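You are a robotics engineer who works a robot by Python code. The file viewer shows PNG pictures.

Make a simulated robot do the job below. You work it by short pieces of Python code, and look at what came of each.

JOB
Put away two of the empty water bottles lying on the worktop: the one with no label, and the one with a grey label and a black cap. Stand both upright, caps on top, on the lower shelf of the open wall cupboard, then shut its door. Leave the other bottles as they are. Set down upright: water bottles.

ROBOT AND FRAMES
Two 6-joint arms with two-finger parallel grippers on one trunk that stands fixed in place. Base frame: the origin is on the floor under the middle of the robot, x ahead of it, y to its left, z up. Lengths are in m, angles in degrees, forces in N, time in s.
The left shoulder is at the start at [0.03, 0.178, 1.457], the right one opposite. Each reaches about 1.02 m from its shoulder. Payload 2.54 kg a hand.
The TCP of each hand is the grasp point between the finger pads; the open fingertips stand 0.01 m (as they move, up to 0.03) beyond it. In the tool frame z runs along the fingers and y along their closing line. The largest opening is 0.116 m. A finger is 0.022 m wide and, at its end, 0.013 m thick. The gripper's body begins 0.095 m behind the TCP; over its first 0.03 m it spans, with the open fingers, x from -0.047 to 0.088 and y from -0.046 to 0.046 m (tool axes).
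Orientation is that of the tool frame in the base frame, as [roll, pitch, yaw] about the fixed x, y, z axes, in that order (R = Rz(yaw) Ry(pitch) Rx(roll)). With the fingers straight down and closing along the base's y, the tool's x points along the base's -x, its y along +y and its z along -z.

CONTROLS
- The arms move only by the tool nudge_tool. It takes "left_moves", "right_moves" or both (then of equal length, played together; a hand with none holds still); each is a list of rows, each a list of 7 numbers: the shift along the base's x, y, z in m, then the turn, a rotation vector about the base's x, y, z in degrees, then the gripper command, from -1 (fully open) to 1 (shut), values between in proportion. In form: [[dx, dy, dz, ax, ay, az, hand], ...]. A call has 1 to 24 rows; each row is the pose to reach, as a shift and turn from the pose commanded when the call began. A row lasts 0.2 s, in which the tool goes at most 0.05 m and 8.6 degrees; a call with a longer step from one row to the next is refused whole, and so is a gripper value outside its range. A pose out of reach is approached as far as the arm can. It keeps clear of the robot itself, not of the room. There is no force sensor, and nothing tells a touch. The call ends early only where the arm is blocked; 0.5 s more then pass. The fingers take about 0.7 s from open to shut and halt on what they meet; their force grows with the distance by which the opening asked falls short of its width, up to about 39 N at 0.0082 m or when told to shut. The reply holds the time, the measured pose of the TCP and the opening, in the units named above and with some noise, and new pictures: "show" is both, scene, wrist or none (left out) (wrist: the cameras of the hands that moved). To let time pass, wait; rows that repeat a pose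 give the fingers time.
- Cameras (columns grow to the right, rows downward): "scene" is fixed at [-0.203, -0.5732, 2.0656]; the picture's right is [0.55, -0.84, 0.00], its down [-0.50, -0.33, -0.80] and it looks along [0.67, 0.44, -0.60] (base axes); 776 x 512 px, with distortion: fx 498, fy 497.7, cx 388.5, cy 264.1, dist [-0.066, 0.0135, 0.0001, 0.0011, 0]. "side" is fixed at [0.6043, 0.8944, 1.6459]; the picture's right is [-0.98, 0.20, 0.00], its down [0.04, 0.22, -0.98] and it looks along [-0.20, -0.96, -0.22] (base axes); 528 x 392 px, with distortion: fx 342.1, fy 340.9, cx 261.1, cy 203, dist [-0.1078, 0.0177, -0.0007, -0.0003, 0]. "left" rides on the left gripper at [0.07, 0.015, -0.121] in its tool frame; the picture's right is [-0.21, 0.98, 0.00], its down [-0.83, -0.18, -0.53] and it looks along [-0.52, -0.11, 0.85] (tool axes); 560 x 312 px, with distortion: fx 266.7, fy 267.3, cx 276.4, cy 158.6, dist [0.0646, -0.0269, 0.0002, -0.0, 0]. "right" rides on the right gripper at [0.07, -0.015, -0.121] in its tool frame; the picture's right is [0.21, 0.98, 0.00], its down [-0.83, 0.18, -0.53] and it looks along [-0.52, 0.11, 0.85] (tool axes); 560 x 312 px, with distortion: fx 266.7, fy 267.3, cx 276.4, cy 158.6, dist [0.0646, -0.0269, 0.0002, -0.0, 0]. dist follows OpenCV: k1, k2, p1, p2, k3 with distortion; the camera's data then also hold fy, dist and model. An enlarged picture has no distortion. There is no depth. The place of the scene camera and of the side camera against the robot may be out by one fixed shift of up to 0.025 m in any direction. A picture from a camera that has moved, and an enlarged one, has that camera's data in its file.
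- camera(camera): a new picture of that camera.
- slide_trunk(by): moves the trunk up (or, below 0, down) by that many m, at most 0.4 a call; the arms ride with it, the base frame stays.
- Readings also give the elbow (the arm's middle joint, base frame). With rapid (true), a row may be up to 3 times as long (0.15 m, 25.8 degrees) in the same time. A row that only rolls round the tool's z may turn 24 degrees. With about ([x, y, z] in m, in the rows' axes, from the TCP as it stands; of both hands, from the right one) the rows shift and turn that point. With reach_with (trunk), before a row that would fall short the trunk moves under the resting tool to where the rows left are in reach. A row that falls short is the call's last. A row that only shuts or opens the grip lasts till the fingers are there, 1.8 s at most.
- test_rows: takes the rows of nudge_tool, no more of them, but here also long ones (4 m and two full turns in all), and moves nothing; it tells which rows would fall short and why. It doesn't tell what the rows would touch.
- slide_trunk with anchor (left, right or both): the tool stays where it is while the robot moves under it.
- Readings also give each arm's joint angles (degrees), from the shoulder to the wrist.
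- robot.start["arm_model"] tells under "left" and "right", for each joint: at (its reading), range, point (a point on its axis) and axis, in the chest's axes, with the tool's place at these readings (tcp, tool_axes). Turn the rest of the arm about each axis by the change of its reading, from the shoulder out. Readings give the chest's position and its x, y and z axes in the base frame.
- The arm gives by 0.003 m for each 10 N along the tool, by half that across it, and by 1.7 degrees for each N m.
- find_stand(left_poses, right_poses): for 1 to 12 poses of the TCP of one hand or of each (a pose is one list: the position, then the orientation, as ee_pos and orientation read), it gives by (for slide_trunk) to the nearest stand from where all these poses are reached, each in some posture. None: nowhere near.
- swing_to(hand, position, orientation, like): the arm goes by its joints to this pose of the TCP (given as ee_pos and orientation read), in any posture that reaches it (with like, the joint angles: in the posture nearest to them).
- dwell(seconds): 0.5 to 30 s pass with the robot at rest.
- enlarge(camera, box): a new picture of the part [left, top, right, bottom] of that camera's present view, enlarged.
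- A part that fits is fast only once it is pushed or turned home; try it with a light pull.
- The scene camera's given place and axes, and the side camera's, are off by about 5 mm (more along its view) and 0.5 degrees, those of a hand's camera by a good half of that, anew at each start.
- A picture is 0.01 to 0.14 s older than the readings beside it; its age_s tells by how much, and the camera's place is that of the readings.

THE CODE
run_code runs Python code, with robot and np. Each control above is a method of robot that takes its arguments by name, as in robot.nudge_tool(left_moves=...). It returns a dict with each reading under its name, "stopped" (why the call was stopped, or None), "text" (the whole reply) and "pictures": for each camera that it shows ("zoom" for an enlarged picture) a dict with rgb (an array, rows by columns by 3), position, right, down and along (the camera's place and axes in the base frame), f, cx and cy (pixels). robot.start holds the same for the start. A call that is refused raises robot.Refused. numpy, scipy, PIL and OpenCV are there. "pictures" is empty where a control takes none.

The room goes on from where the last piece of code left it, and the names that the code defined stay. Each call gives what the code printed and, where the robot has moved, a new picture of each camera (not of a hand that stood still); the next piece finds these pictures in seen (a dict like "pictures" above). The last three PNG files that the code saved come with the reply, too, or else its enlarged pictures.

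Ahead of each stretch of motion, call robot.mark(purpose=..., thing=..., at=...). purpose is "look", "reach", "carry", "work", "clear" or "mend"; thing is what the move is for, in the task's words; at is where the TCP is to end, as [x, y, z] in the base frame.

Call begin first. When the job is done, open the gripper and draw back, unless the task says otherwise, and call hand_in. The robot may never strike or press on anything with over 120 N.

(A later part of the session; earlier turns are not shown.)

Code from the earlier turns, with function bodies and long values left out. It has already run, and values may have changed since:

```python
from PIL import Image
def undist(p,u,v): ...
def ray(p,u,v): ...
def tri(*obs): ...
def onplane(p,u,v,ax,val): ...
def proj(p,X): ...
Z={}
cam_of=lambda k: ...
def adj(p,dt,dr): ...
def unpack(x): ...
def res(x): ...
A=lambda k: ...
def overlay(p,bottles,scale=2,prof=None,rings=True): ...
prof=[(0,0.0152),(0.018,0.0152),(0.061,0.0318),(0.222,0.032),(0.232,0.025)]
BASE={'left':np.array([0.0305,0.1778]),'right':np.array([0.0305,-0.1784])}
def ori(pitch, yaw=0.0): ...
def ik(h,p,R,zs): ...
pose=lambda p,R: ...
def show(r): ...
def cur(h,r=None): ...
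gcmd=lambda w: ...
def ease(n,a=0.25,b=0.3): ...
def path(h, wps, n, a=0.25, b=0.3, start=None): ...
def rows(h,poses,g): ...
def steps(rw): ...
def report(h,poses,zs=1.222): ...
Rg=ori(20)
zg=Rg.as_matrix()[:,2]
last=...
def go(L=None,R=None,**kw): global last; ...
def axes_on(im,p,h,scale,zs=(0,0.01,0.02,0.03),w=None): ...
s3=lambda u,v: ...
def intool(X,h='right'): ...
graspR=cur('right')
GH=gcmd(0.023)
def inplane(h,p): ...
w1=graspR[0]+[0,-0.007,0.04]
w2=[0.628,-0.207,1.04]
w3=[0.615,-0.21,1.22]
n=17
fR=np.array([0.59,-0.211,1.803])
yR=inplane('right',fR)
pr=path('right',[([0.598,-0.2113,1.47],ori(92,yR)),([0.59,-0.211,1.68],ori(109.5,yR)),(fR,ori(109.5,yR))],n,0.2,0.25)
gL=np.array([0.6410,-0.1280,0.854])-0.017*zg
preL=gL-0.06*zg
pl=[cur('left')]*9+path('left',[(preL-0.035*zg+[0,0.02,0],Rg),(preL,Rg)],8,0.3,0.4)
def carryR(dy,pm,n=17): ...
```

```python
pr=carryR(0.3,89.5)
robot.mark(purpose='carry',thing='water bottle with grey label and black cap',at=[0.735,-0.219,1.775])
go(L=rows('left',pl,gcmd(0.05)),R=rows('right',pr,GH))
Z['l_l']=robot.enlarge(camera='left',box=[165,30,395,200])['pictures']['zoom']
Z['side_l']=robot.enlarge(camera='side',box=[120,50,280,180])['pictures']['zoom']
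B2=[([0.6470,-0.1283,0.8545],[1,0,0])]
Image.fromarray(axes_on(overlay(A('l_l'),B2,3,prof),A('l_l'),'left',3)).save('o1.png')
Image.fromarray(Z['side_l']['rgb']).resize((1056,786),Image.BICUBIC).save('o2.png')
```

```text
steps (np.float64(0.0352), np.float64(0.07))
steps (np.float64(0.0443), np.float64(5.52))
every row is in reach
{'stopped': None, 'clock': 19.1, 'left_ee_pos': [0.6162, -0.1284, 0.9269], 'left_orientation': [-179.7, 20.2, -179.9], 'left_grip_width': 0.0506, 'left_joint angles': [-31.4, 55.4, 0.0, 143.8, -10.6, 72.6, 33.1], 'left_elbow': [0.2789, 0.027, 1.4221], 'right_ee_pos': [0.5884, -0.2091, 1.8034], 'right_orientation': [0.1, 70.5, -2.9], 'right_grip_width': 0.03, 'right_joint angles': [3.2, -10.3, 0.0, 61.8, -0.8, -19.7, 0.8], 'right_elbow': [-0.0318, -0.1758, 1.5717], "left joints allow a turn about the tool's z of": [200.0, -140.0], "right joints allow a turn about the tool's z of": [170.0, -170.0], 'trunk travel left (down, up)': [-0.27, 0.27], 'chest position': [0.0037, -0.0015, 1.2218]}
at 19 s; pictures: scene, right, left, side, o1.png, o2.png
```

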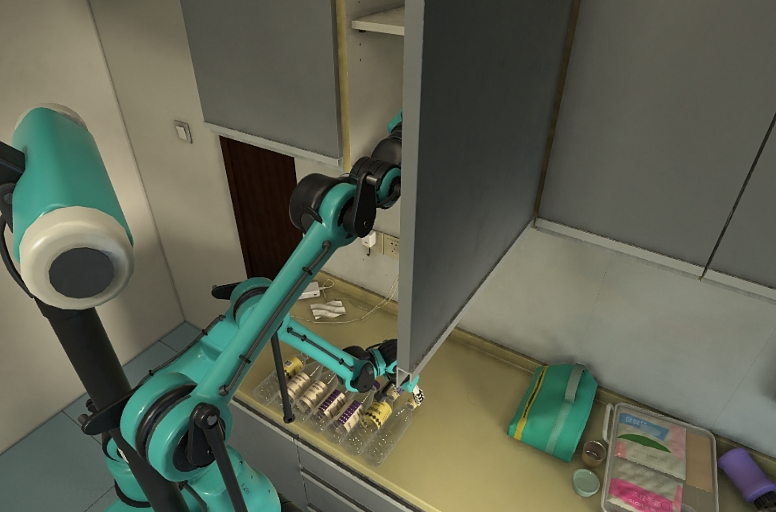

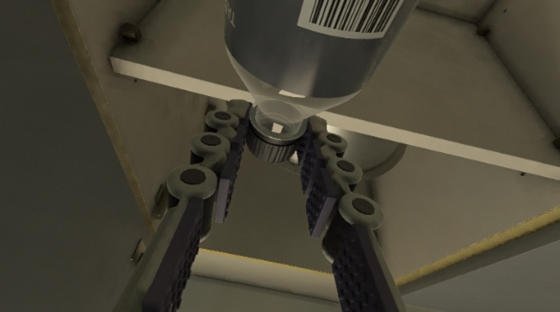

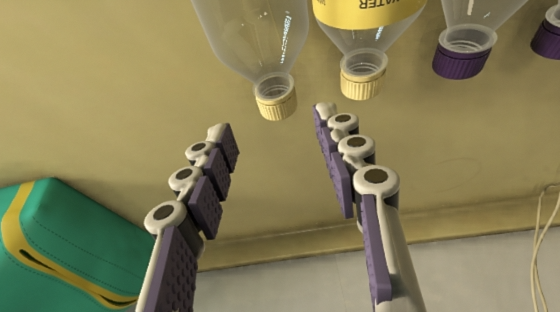

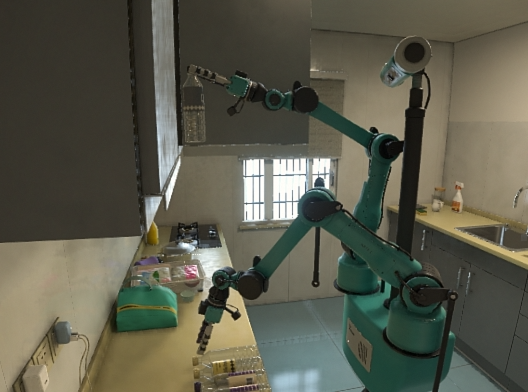

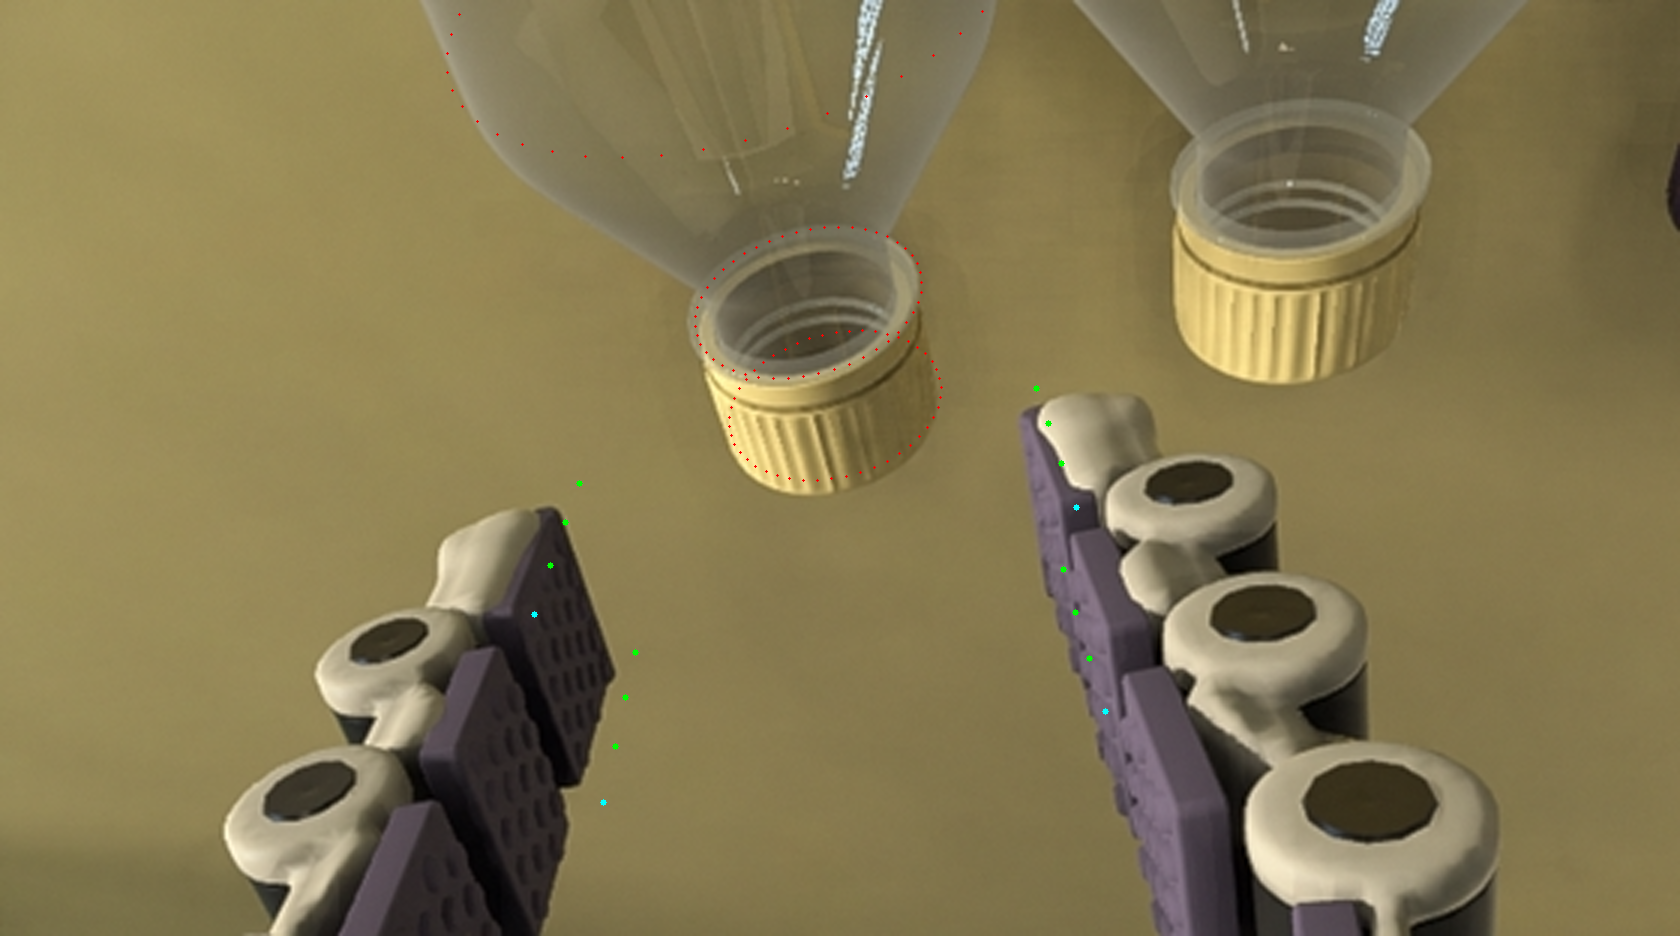

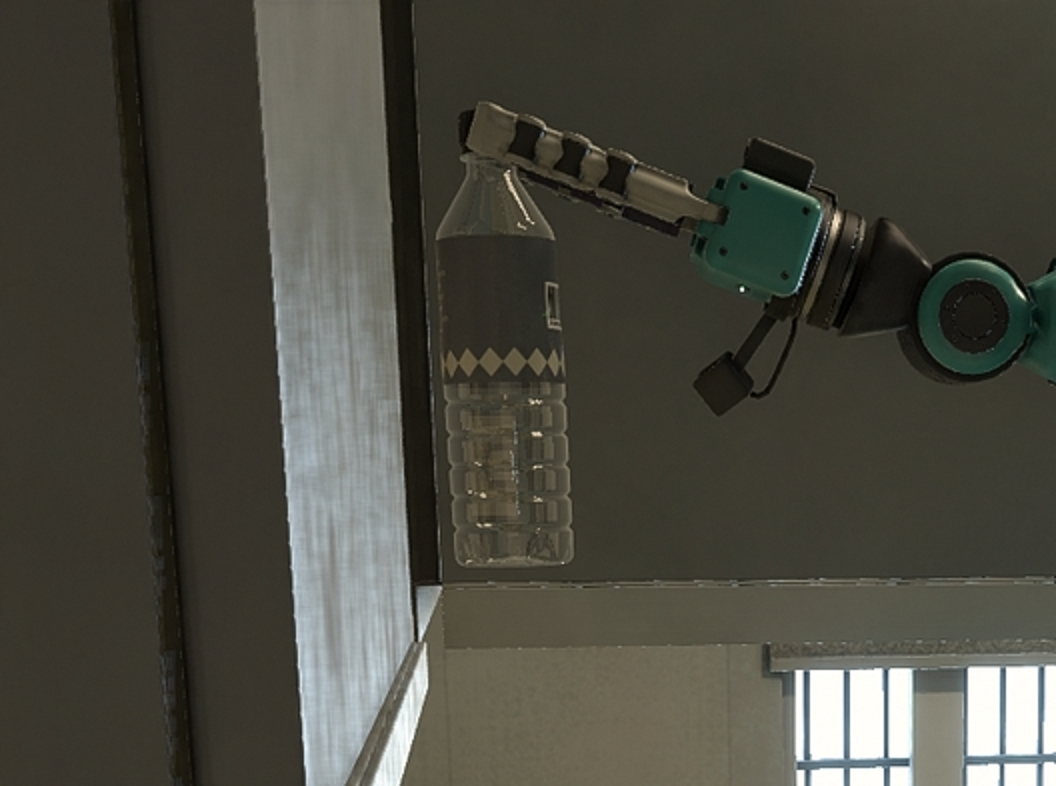

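```python
gL=np.array([0.6415,-0.1274,0.854])-0.017*zg
robot.mark(purpose='reach',thing='water bottle with no label',at=gL.round(3).tolist())
go(L=rows('left',path('left',[(gL,Rg)],4,0.3,0.5),gcmd(0.05)))
p,_=cur('left');print('err',(p-gL).round(4))
if np.abs(p-gL).max()<0.005:
    d=(gL-p)*0.7 if np.abs(p-gL).max()>0.0018 else np.zeros(3)
    go(L=[[*map(float,d),0,0,0,gcmd(0.04)],[*map(float,d),0,0,0,GH],[*map(float,d),0,0,0,GH]])
Z['l_m']=robot.enlarge(camera='left',box=[165,30,395,200])['pictures']['zoom']
Z['side_m']=robot.enlarge(camera='side',box=[175,310,275,385])['pictures']['zoom']
```

```text
steps (np.float64(0.0246), np.float64(0.14))
every row is in reach
{'stopped': None, 'clock': 20.3, 'left_ee_pos': [0.6337, -0.127, 0.8699], 'left_orientation': [179.6, 19.9, 179.9], 'left_grip_width': 0.0506, 'left_joint angles': [-30.5, 64.5, 0.0, 146.2, -10.6, 72.9, 32.0], 'left_elbow': [0.3061, 0.0168, 1.375], 'right_ee_pos': [0.589, -0.2085, 1.805], 'right_orientation': [0.0, 70.5, -3.0], 'right_grip_width': 0.03, 'right_joint angles': [3.1, -10.4, 0.0, 61.7, -0.5, -19.7, 0.4], 'right_elbow': [-0.0318, -0.1758, 1.5717], "left joints allow a turn about the tool's z of": [200.0, -140.0], 'trunk travel left (down, up)': [-0.27, 0.27], 'chest position': [0.0038, -0.0015, 1.2218]}
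err [-0.002   0.0004 -0.0001]
steps (np.float64(0.0014), np.float64(0.0))
every row is in reach
{'stopped': None, 'clock': 21.8, 'left_ee_pos': [0.6368, -0.1286, 0.8695], 'left_orientation': [179.9, 19.6, 179.8], 'left_grip_width': 0.0301, 'left_joint angles': [-30.3, 64.9, 0.0, 145.6, -10.3, 73.2, 31.7], 'left_elbow': [0.306, 0.016, 1.3721], 'right_ee_pos': [0.5891, -0.2086, 1.8049], 'right_orientation': [0.0, 70.5, -3.0], 'right_grip_width': 0.03, 'right_joint angles': [3.1, -10.3, 0.0, 61.8, -0.5, -19.7, 0.5], 'right_elbow': [-0.0318, -0.1758, 1.5717], "left joints allow a turn about the tool's z of": [200.0, -140.0], 'trunk travel left (down, up)': [-0.27, 0.27], 'chest position': [0.0037, -0.0015, 1.2218]}
at 22 s; pictures: scene, left, side, 091_zoom.png, 092_zoom.png
```

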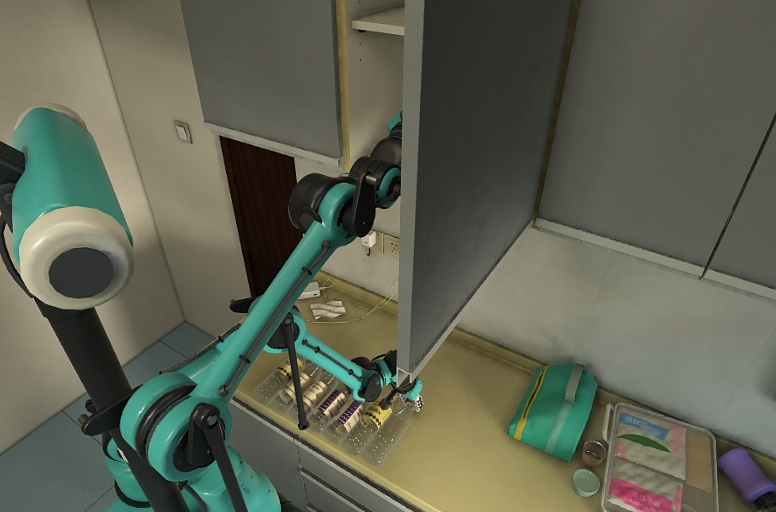

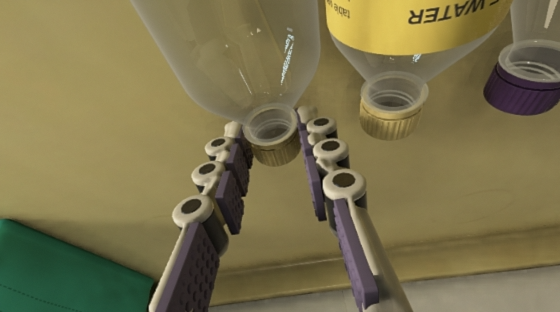

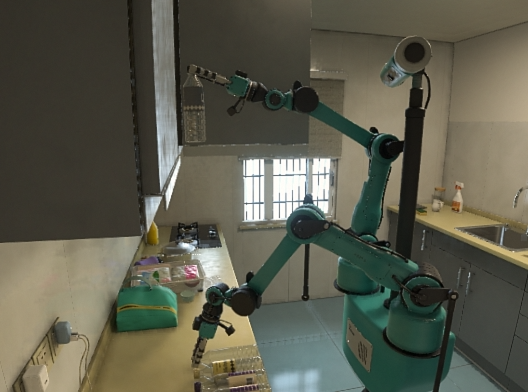

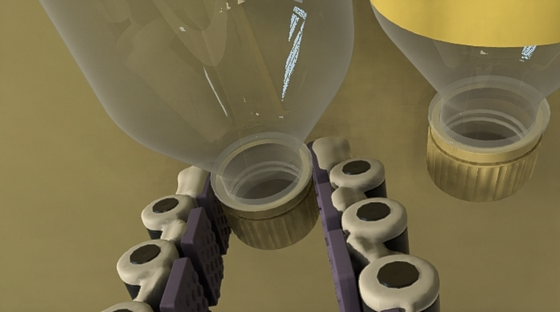

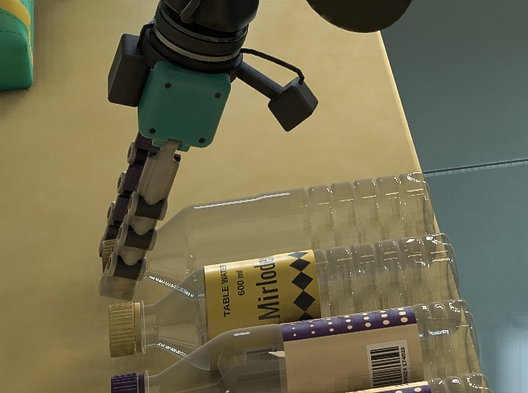

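```python
graspL=cur('left')
yL=-15.8
onray=lambda h,x,b,z:np.array([x,BASE[h][1]+(x-BASE[h][0])*np.tan(np.radians(b)),z])
def carryL(dy,pm,n=24):
    return path('left',[(graspL[0]+[0,-0.004,0.04],ori(20.5)),([0.630,-0.108,1.04],ori(37,-4)),(onray('left',0.607,yL,1.35),ori(76,yL+dy)),(onray('left',0.596,yL,1.50),ori(pm,yL+dy)),(onray('left',0.59,yL,1.68),ori(109,yL+dy)),(onray('left',0.59,yL,1.80),ori(109,yL+dy))],n,0.22,0.14)
print(steps(rows('left',carryL(0,94),GH)))
report('left',carryL(0,94))
for pm in(92,94,96):
    out=[]
    for dy in(-1,-0.8,-0.6,-0.4,-0.2,0,0.2,0.4,0.6,0.8,1):
        t=robot.test_rows(left_moves=rows('left',carryL(dy,pm),GH))['text']
        out.append((dy,'ok' if t.startswith('every row is in reach') else t[28:36]))
    print(pm,[float(ik('left',*q,1.222)['q'][4]) for q in carryL(0,pm)[13:18]],out)
def held(h,grasp,top):
    P,R=cur(h);T=R*grasp[1].inv()
    return (P+T.apply(np.array(top)-grasp[0]),T.apply([1,0,0]))
hb=held('right',graspR,[0.647,-0.193,0.8545]);print(hb)
Z['side_n']=robot.enlarge(camera='side',box=[150,55,240,160])['pictures']['zoom']
Image.fromarray(axes_on(overlay(A('side_n'),[hb],3,prof),A('side_n'),'right',3)).save('o1.png')
```

```text
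(np.float64(0.0487), np.float64(7.37))
l [ 0.637 -0.129  0.874] w [ 0.555 -0.13   1.105] e [0.31 0.02 1.37] [-30.4  64.9 145.   10.3  73.2]
l [ 0.637 -0.131  0.888] w [ 0.554 -0.131  1.119] e [0.3  0.02 1.38] [-30.6  63.1 143.9  10.4  73. ]
l [ 0.637 -0.133  0.911] w [ 0.551 -0.133  1.141] e [0.29 0.02 1.4 ] [-30.8  60.  142.3  10.9  72.4]
l [ 0.636 -0.13   0.944] w [ 0.54  -0.129  1.169] e [0.28 0.03 1.42] [-31.   55.2 141.3  12.2  70.2]
l [ 0.634 -0.122  0.985] w [ 0.516 -0.118  1.199] e [0.26 0.04 1.46] [-31.3  48.7 141.6  15.   65.2]
l [ 0.631 -0.11   1.031] w [ 0.487 -0.101  1.23 ] e [0.23 0.06 1.49] [-31.4  41.4 142.   18.5  58.7]
l [ 0.628 -0.096  1.078] w [ 0.465 -0.081  1.261] e [0.2  0.08 1.51] [-30.7  34.4 140.9  20.9  53. ]
l [ 0.625 -0.076  1.122] w [ 0.446 -0.053  1.288] e [0.17 0.1  1.54] [-29.1  27.4 139.4  21.8  46.8]
l [ 0.621 -0.054  1.165] w [ 0.429 -0.021  1.313] e [0.14 0.12 1.55] [-26.6  20.5 137.3  21.   40.3]
l [ 0.618 -0.031  1.208] w [0.414 0.011 1.337] e [0.11 0.14 1.57] [-23.5  13.9 134.4  18.2  33.6]
l [ 0.615 -0.01   1.252] w [0.401 0.041 1.36 ] e [0.07 0.16 1.57] [-20.2   7.6 130.6  13.2  26.9]
l [0.611 0.006 1.298] w [0.389 0.066 1.383] e [0.04 0.17 1.58] [-17.4   1.9 126.    6.3  20.6]
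l [0.607 0.014 1.346] w [0.379 0.079 1.407] e [0.01 0.18 1.58] [-15.8  -2.8 121.    0.2  14.5]
l [0.604 0.016 1.394] w [0.37  0.082 1.43 ] e [-0.01  0.19  1.57] [-15.7  -6.5 116.   -1.6   8.5]
l [0.6   0.017 1.443] w [0.364 0.084 1.453] e [-0.03  0.19  1.57] [-15.7  -9.4 111.2  -3.5   2.4]
l [0.596 0.018 1.491] w [0.361 0.084 1.478] e [-0.04  0.2   1.57] [-1.580e+01 -1.140e+01  1.061e+02  1.000e-01 -3.100e+00]
l [0.594 0.018 1.54 ] w [0.361 0.084 1.505] e [-0.04  0.2   1.57] [-15.8 -12.6 101.   -0.   -8.3]
l [0.592 0.019 1.589] w [0.363 0.084 1.531] e [-0.05  0.2   1.57] [-15.8 -12.9  96.3  -0.  -13.6]
l [0.59  0.019 1.637] w [0.366 0.083 1.563] e [-0.04  0.2   1.57] [-15.8 -12.7  90.7  -0.  -17.6]
l [0.59  0.019 1.686] w [0.367 0.083 1.606] e [-0.04  0.2   1.57] [-15.8 -12.1  83.2  -0.  -19. ]
l [0.59  0.019 1.734] w [0.367 0.083 1.654] e [-0.03  0.2   1.57] [-15.8 -10.7  75.   -0.  -19. ]
l [0.59  0.019 1.77 ] w [0.367 0.083 1.691] e [-0.02  0.19  1.57] [-15.8  -8.8  68.6  -0.  -19. ]
l [0.59  0.019 1.792] w [0.367 0.083 1.713] e [-0.01  0.19  1.57] [-15.8  -7.3  64.6  -0.  -19. ]
l [0.59  0.019 1.8  ] w [0.367 0.083 1.72 ] e [-0.01  0.19  1.57] [-15.8  -6.8  63.2  -0.  -19. ]
92 [9.1, 3.9, -1.1, -6.6, -12.6] [(-1, 'row 16, '), (-0.8, 'row 16, '), (-0.6, 'row 16, '), (-0.4, 'ok'), (-0.2, 'ok'), (0, 'ok'), (0.2, 'ok'), (0.4, 'ok'), (0.6, 'row 16, '), (0.8, 'row 16, '), (1, 'row 16, ')]
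94 [8.5, 2.4, -3.1, -8.3, -13.6] [(-1, 'row 16, '), (-0.8, 'row 16, '), (-0.6, 'row 16, '), (-0.4, 'row 16 ('), (-0.2, 'ok'), (0, 'ok'), (0.2, 'ok'), (0.4, 'row 16 ('), (0.6, 'row 16, '), (0.8, 'row 16, '), (1, 'row 16, ')]
96 [7.8, 0.9, -5.1, -9.9, -14.5] [(-1, 'row 16, '), (-0.8, 'row 16, '), (-0.6, 'row 16, '), (-0.4, 'row 16 ('), (-0.2, 'ok'), (0, 'ok'), (0.2, 'ok'), (0.4, 'row 16 ('), (0.6, 'row 16, '), (0.8, 'row 16, '), (1, 'row 16, ')]
(array([ 0.60630209, -0.20952285,  1.81692024]), array([ 0.01036607, -0.00229099,  0.99994365]))
at 22 s; pictures: scene, side, o1.png
```

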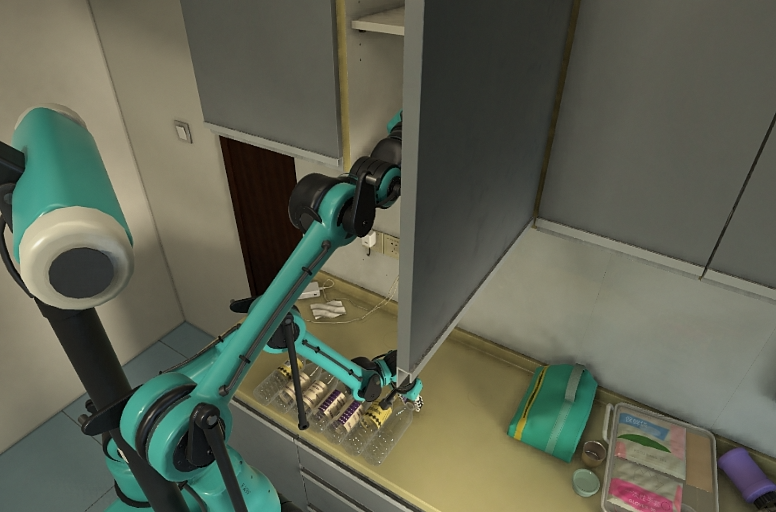

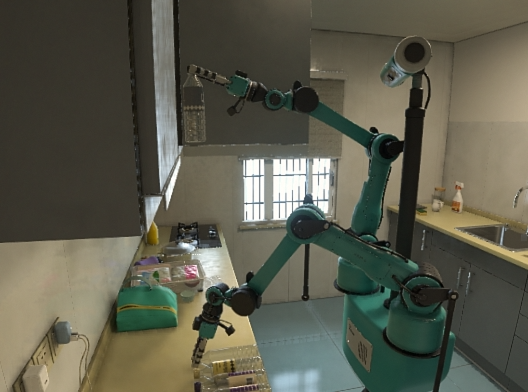

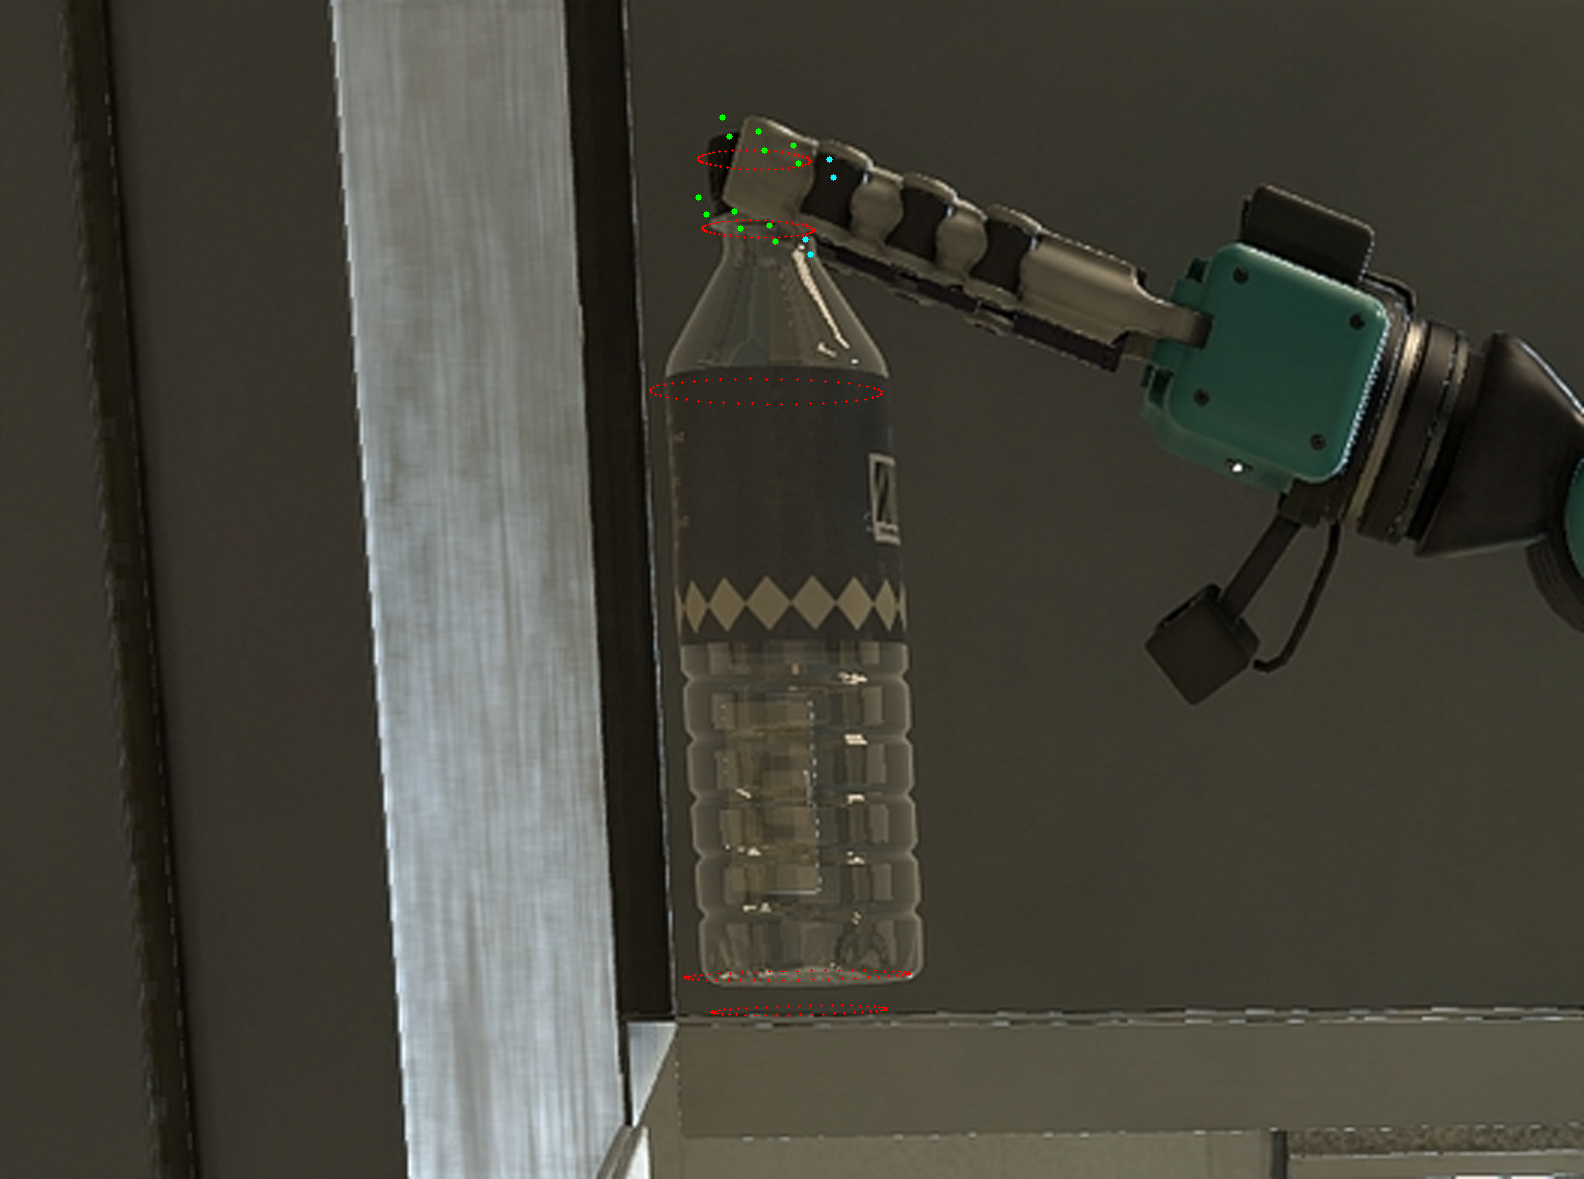

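```python
stR=dict(last)
Z['r_n']=robot.camera(camera='right')['pictures']['right']
robot.mark(purpose='carry',thing='water bottle with no label',at=[0.745,-0.024,1.776])
go(L=rows('left',carryL(0,93),GH))
Z['l_o']=robot.enlarge(camera='left',box=[165,30,395,200])['pictures']['zoom']
Z['side_o']=robot.enlarge(camera='side',box=[150,35,250,160])['pictures']['zoom']
Z['s_o']=robot.enlarge(camera='scene',box=[290,10,430,200])['pictures']['zoom']
hl=held('left',graspL,[0.647,-0.1285,0.8545]);print(hl)
Image.fromarray(axes_on(overlay(A('side_o'),[hl],3,prof),A('side_o'),'left',3)).save('o1.png')
Image.fromarray(axes_on(overlay(A('s_o'),[hl],2,prof),A('s_o'),'left',2)).save('o2.png')
Image.fromarray(np.hstack([Z['l_m']['rgb'],Z['l_o']['rgb']])).save('o3.png')
```

```text
steps (np.float64(0.0487), np.float64(7.37))
every row is in reach
{'stopped': None, 'clock': 27.9, 'left_ee_pos': [0.5921, 0.0212, 1.7985], 'left_orientation': [-0.4, 70.9, -16.4], 'left_grip_width': 0.0301, 'left_joint angles': [-15.5, -7.1, 0.0, 63.3, -1.2, -19.3, 1.4], 'left_elbow': [-0.0136, 0.1896, 1.5751], 'right_ee_pos': [0.5886, -0.2082, 1.8048], 'right_orientation': [-0.2, 70.6, -3.0], 'right_grip_width': 0.03, 'right_joint angles': [3.1, -10.1, 0.0, 61.9, -0.5, -19.6, 0.5], 'right_elbow': [-0.033, -0.1766, 1.5712], "left joints allow a turn about the tool's z of": [170.0, -170.0], 'trunk travel left (down, up)': [-0.27, 0.27], 'chest position': [0.0012, -0.0006, 1.2223]}
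(array([0.60663792, 0.01715841, 1.80856799]), array([0.00983215, 0.00257578, 0.99994835]))
at 28 s; pictures: scene, left, side, o1.png, o2.png, o3.png
```

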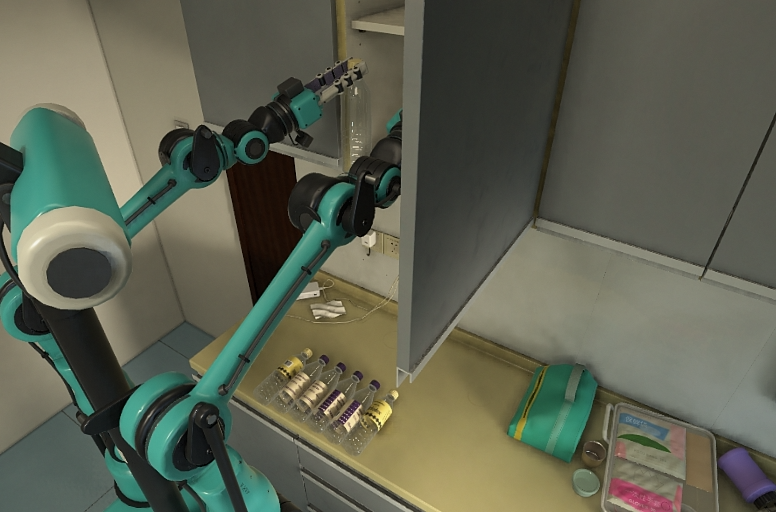

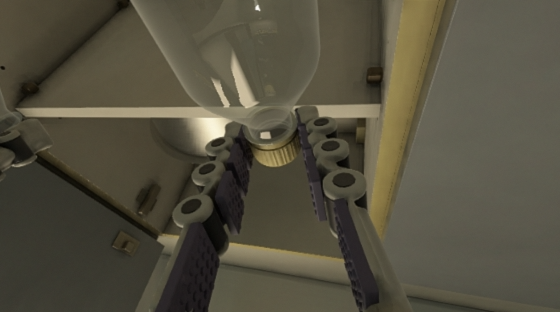

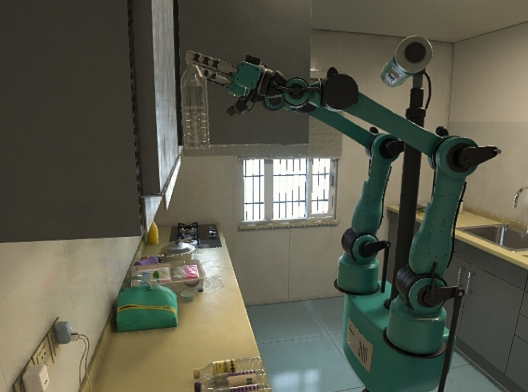

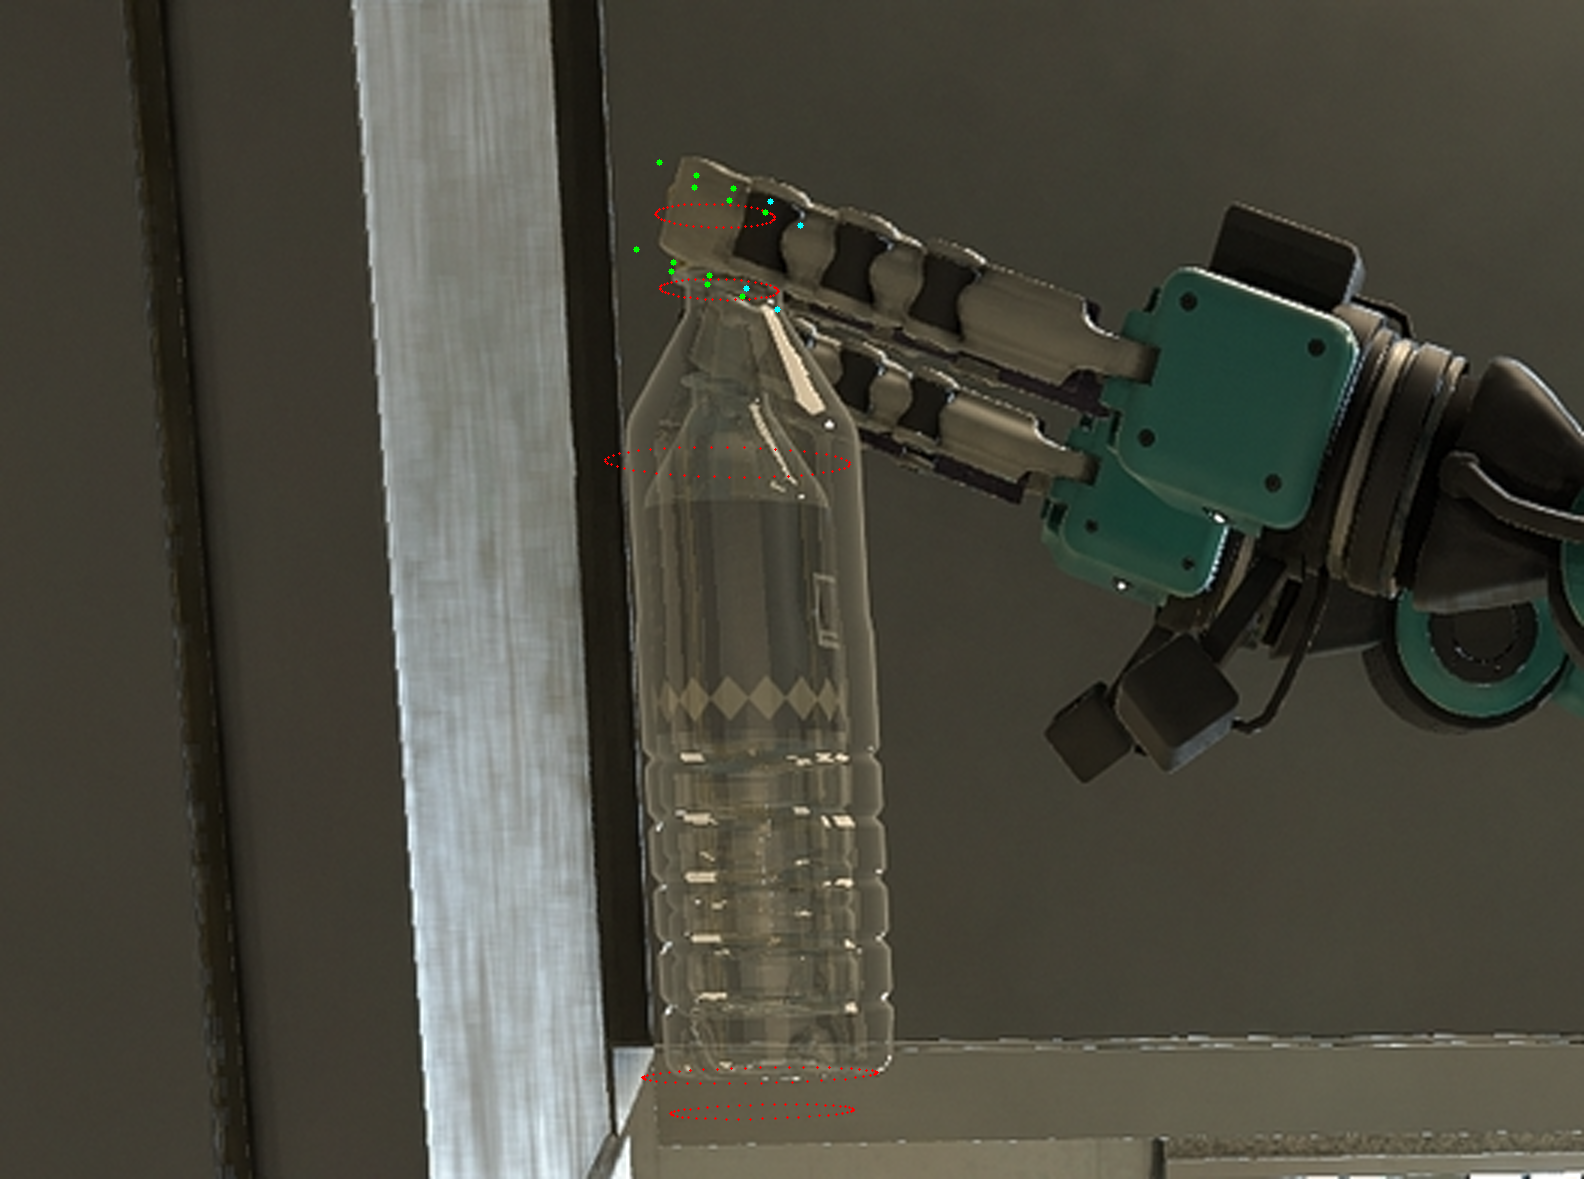

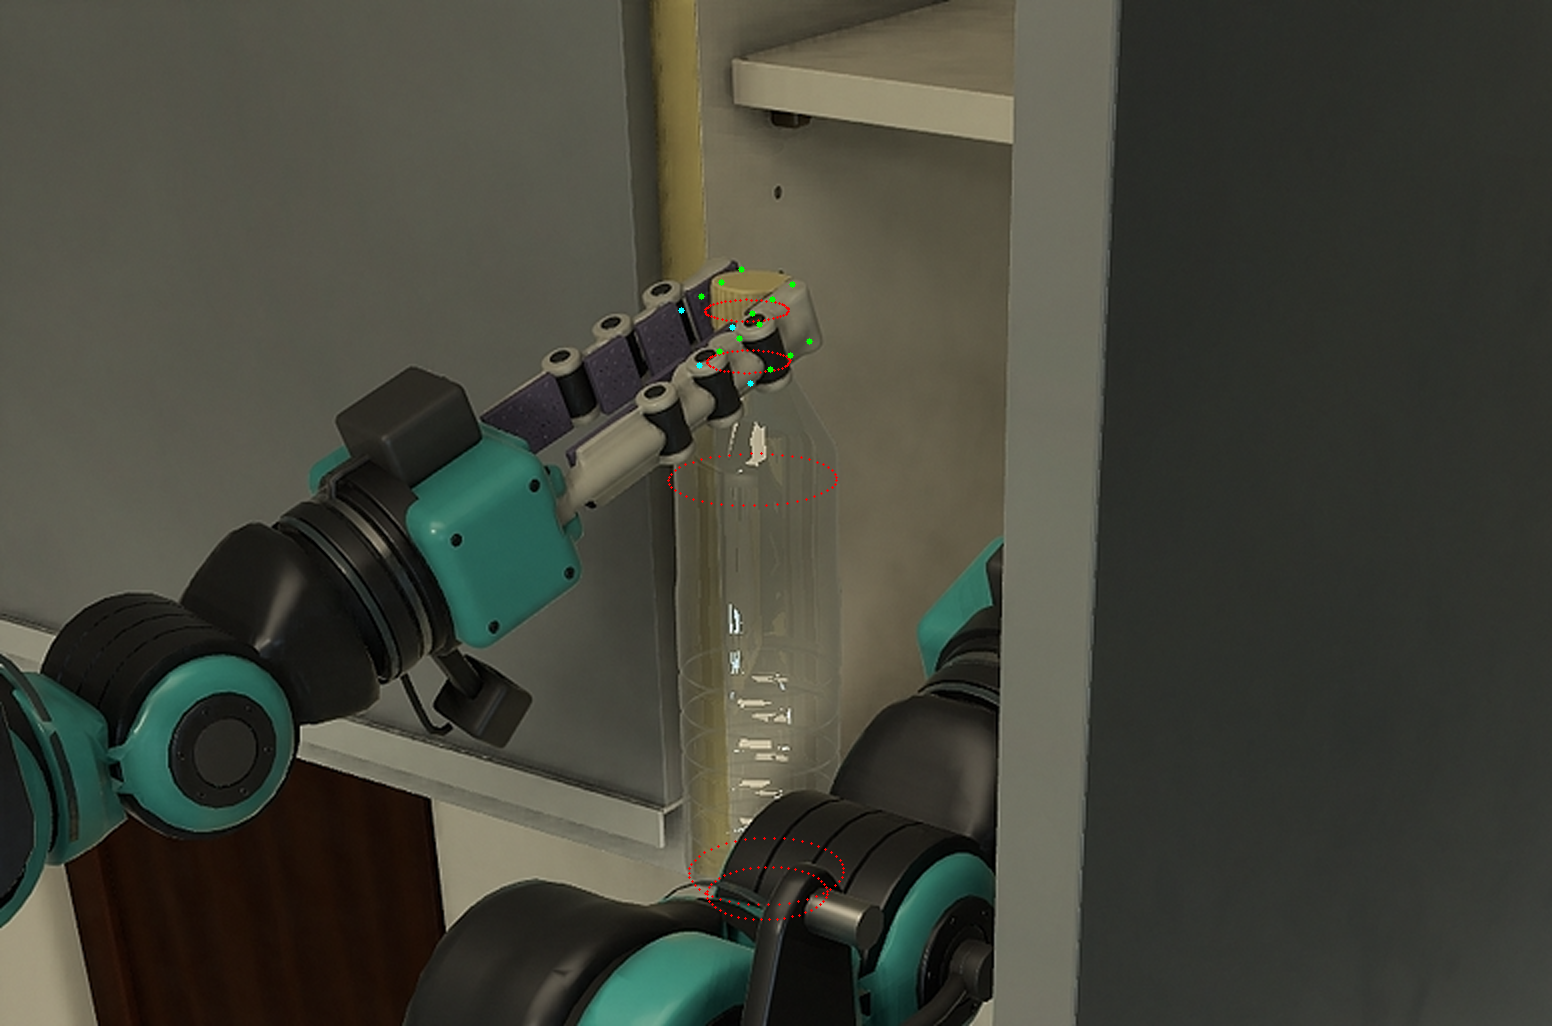

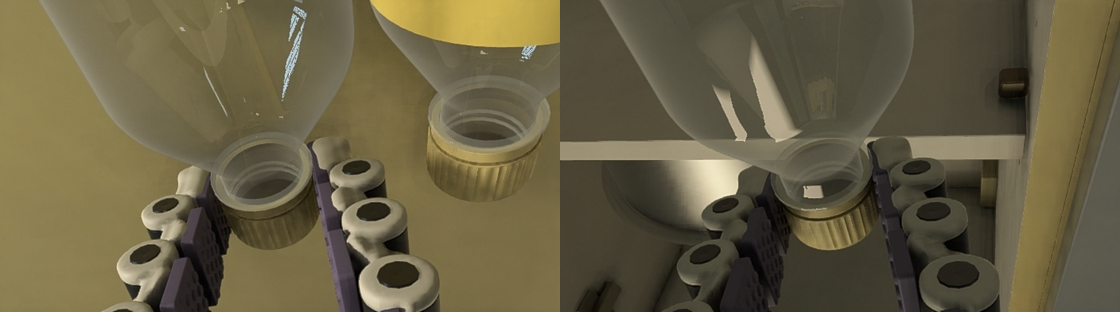

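```python
Z['l_p']=robot.enlarge(camera='left',box=[330,40,450,140])['pictures']['zoom']
Z['r_p']=robot.enlarge(camera='right',box=[80,10,200,110])['pictures']['zoom']
Z['r_q']=robot.enlarge(camera='right',box=[440,120,560,220])['pictures']['zoom']
for k in('l_p','r_p','r_q'): Image.fromarray(Z[k]['rgb']).resize((1120,624),Image.BICUBIC).save(k+'.png')
```

```text
at 28 s; pictures: l_p.png, r_p.png, r_q.png
```

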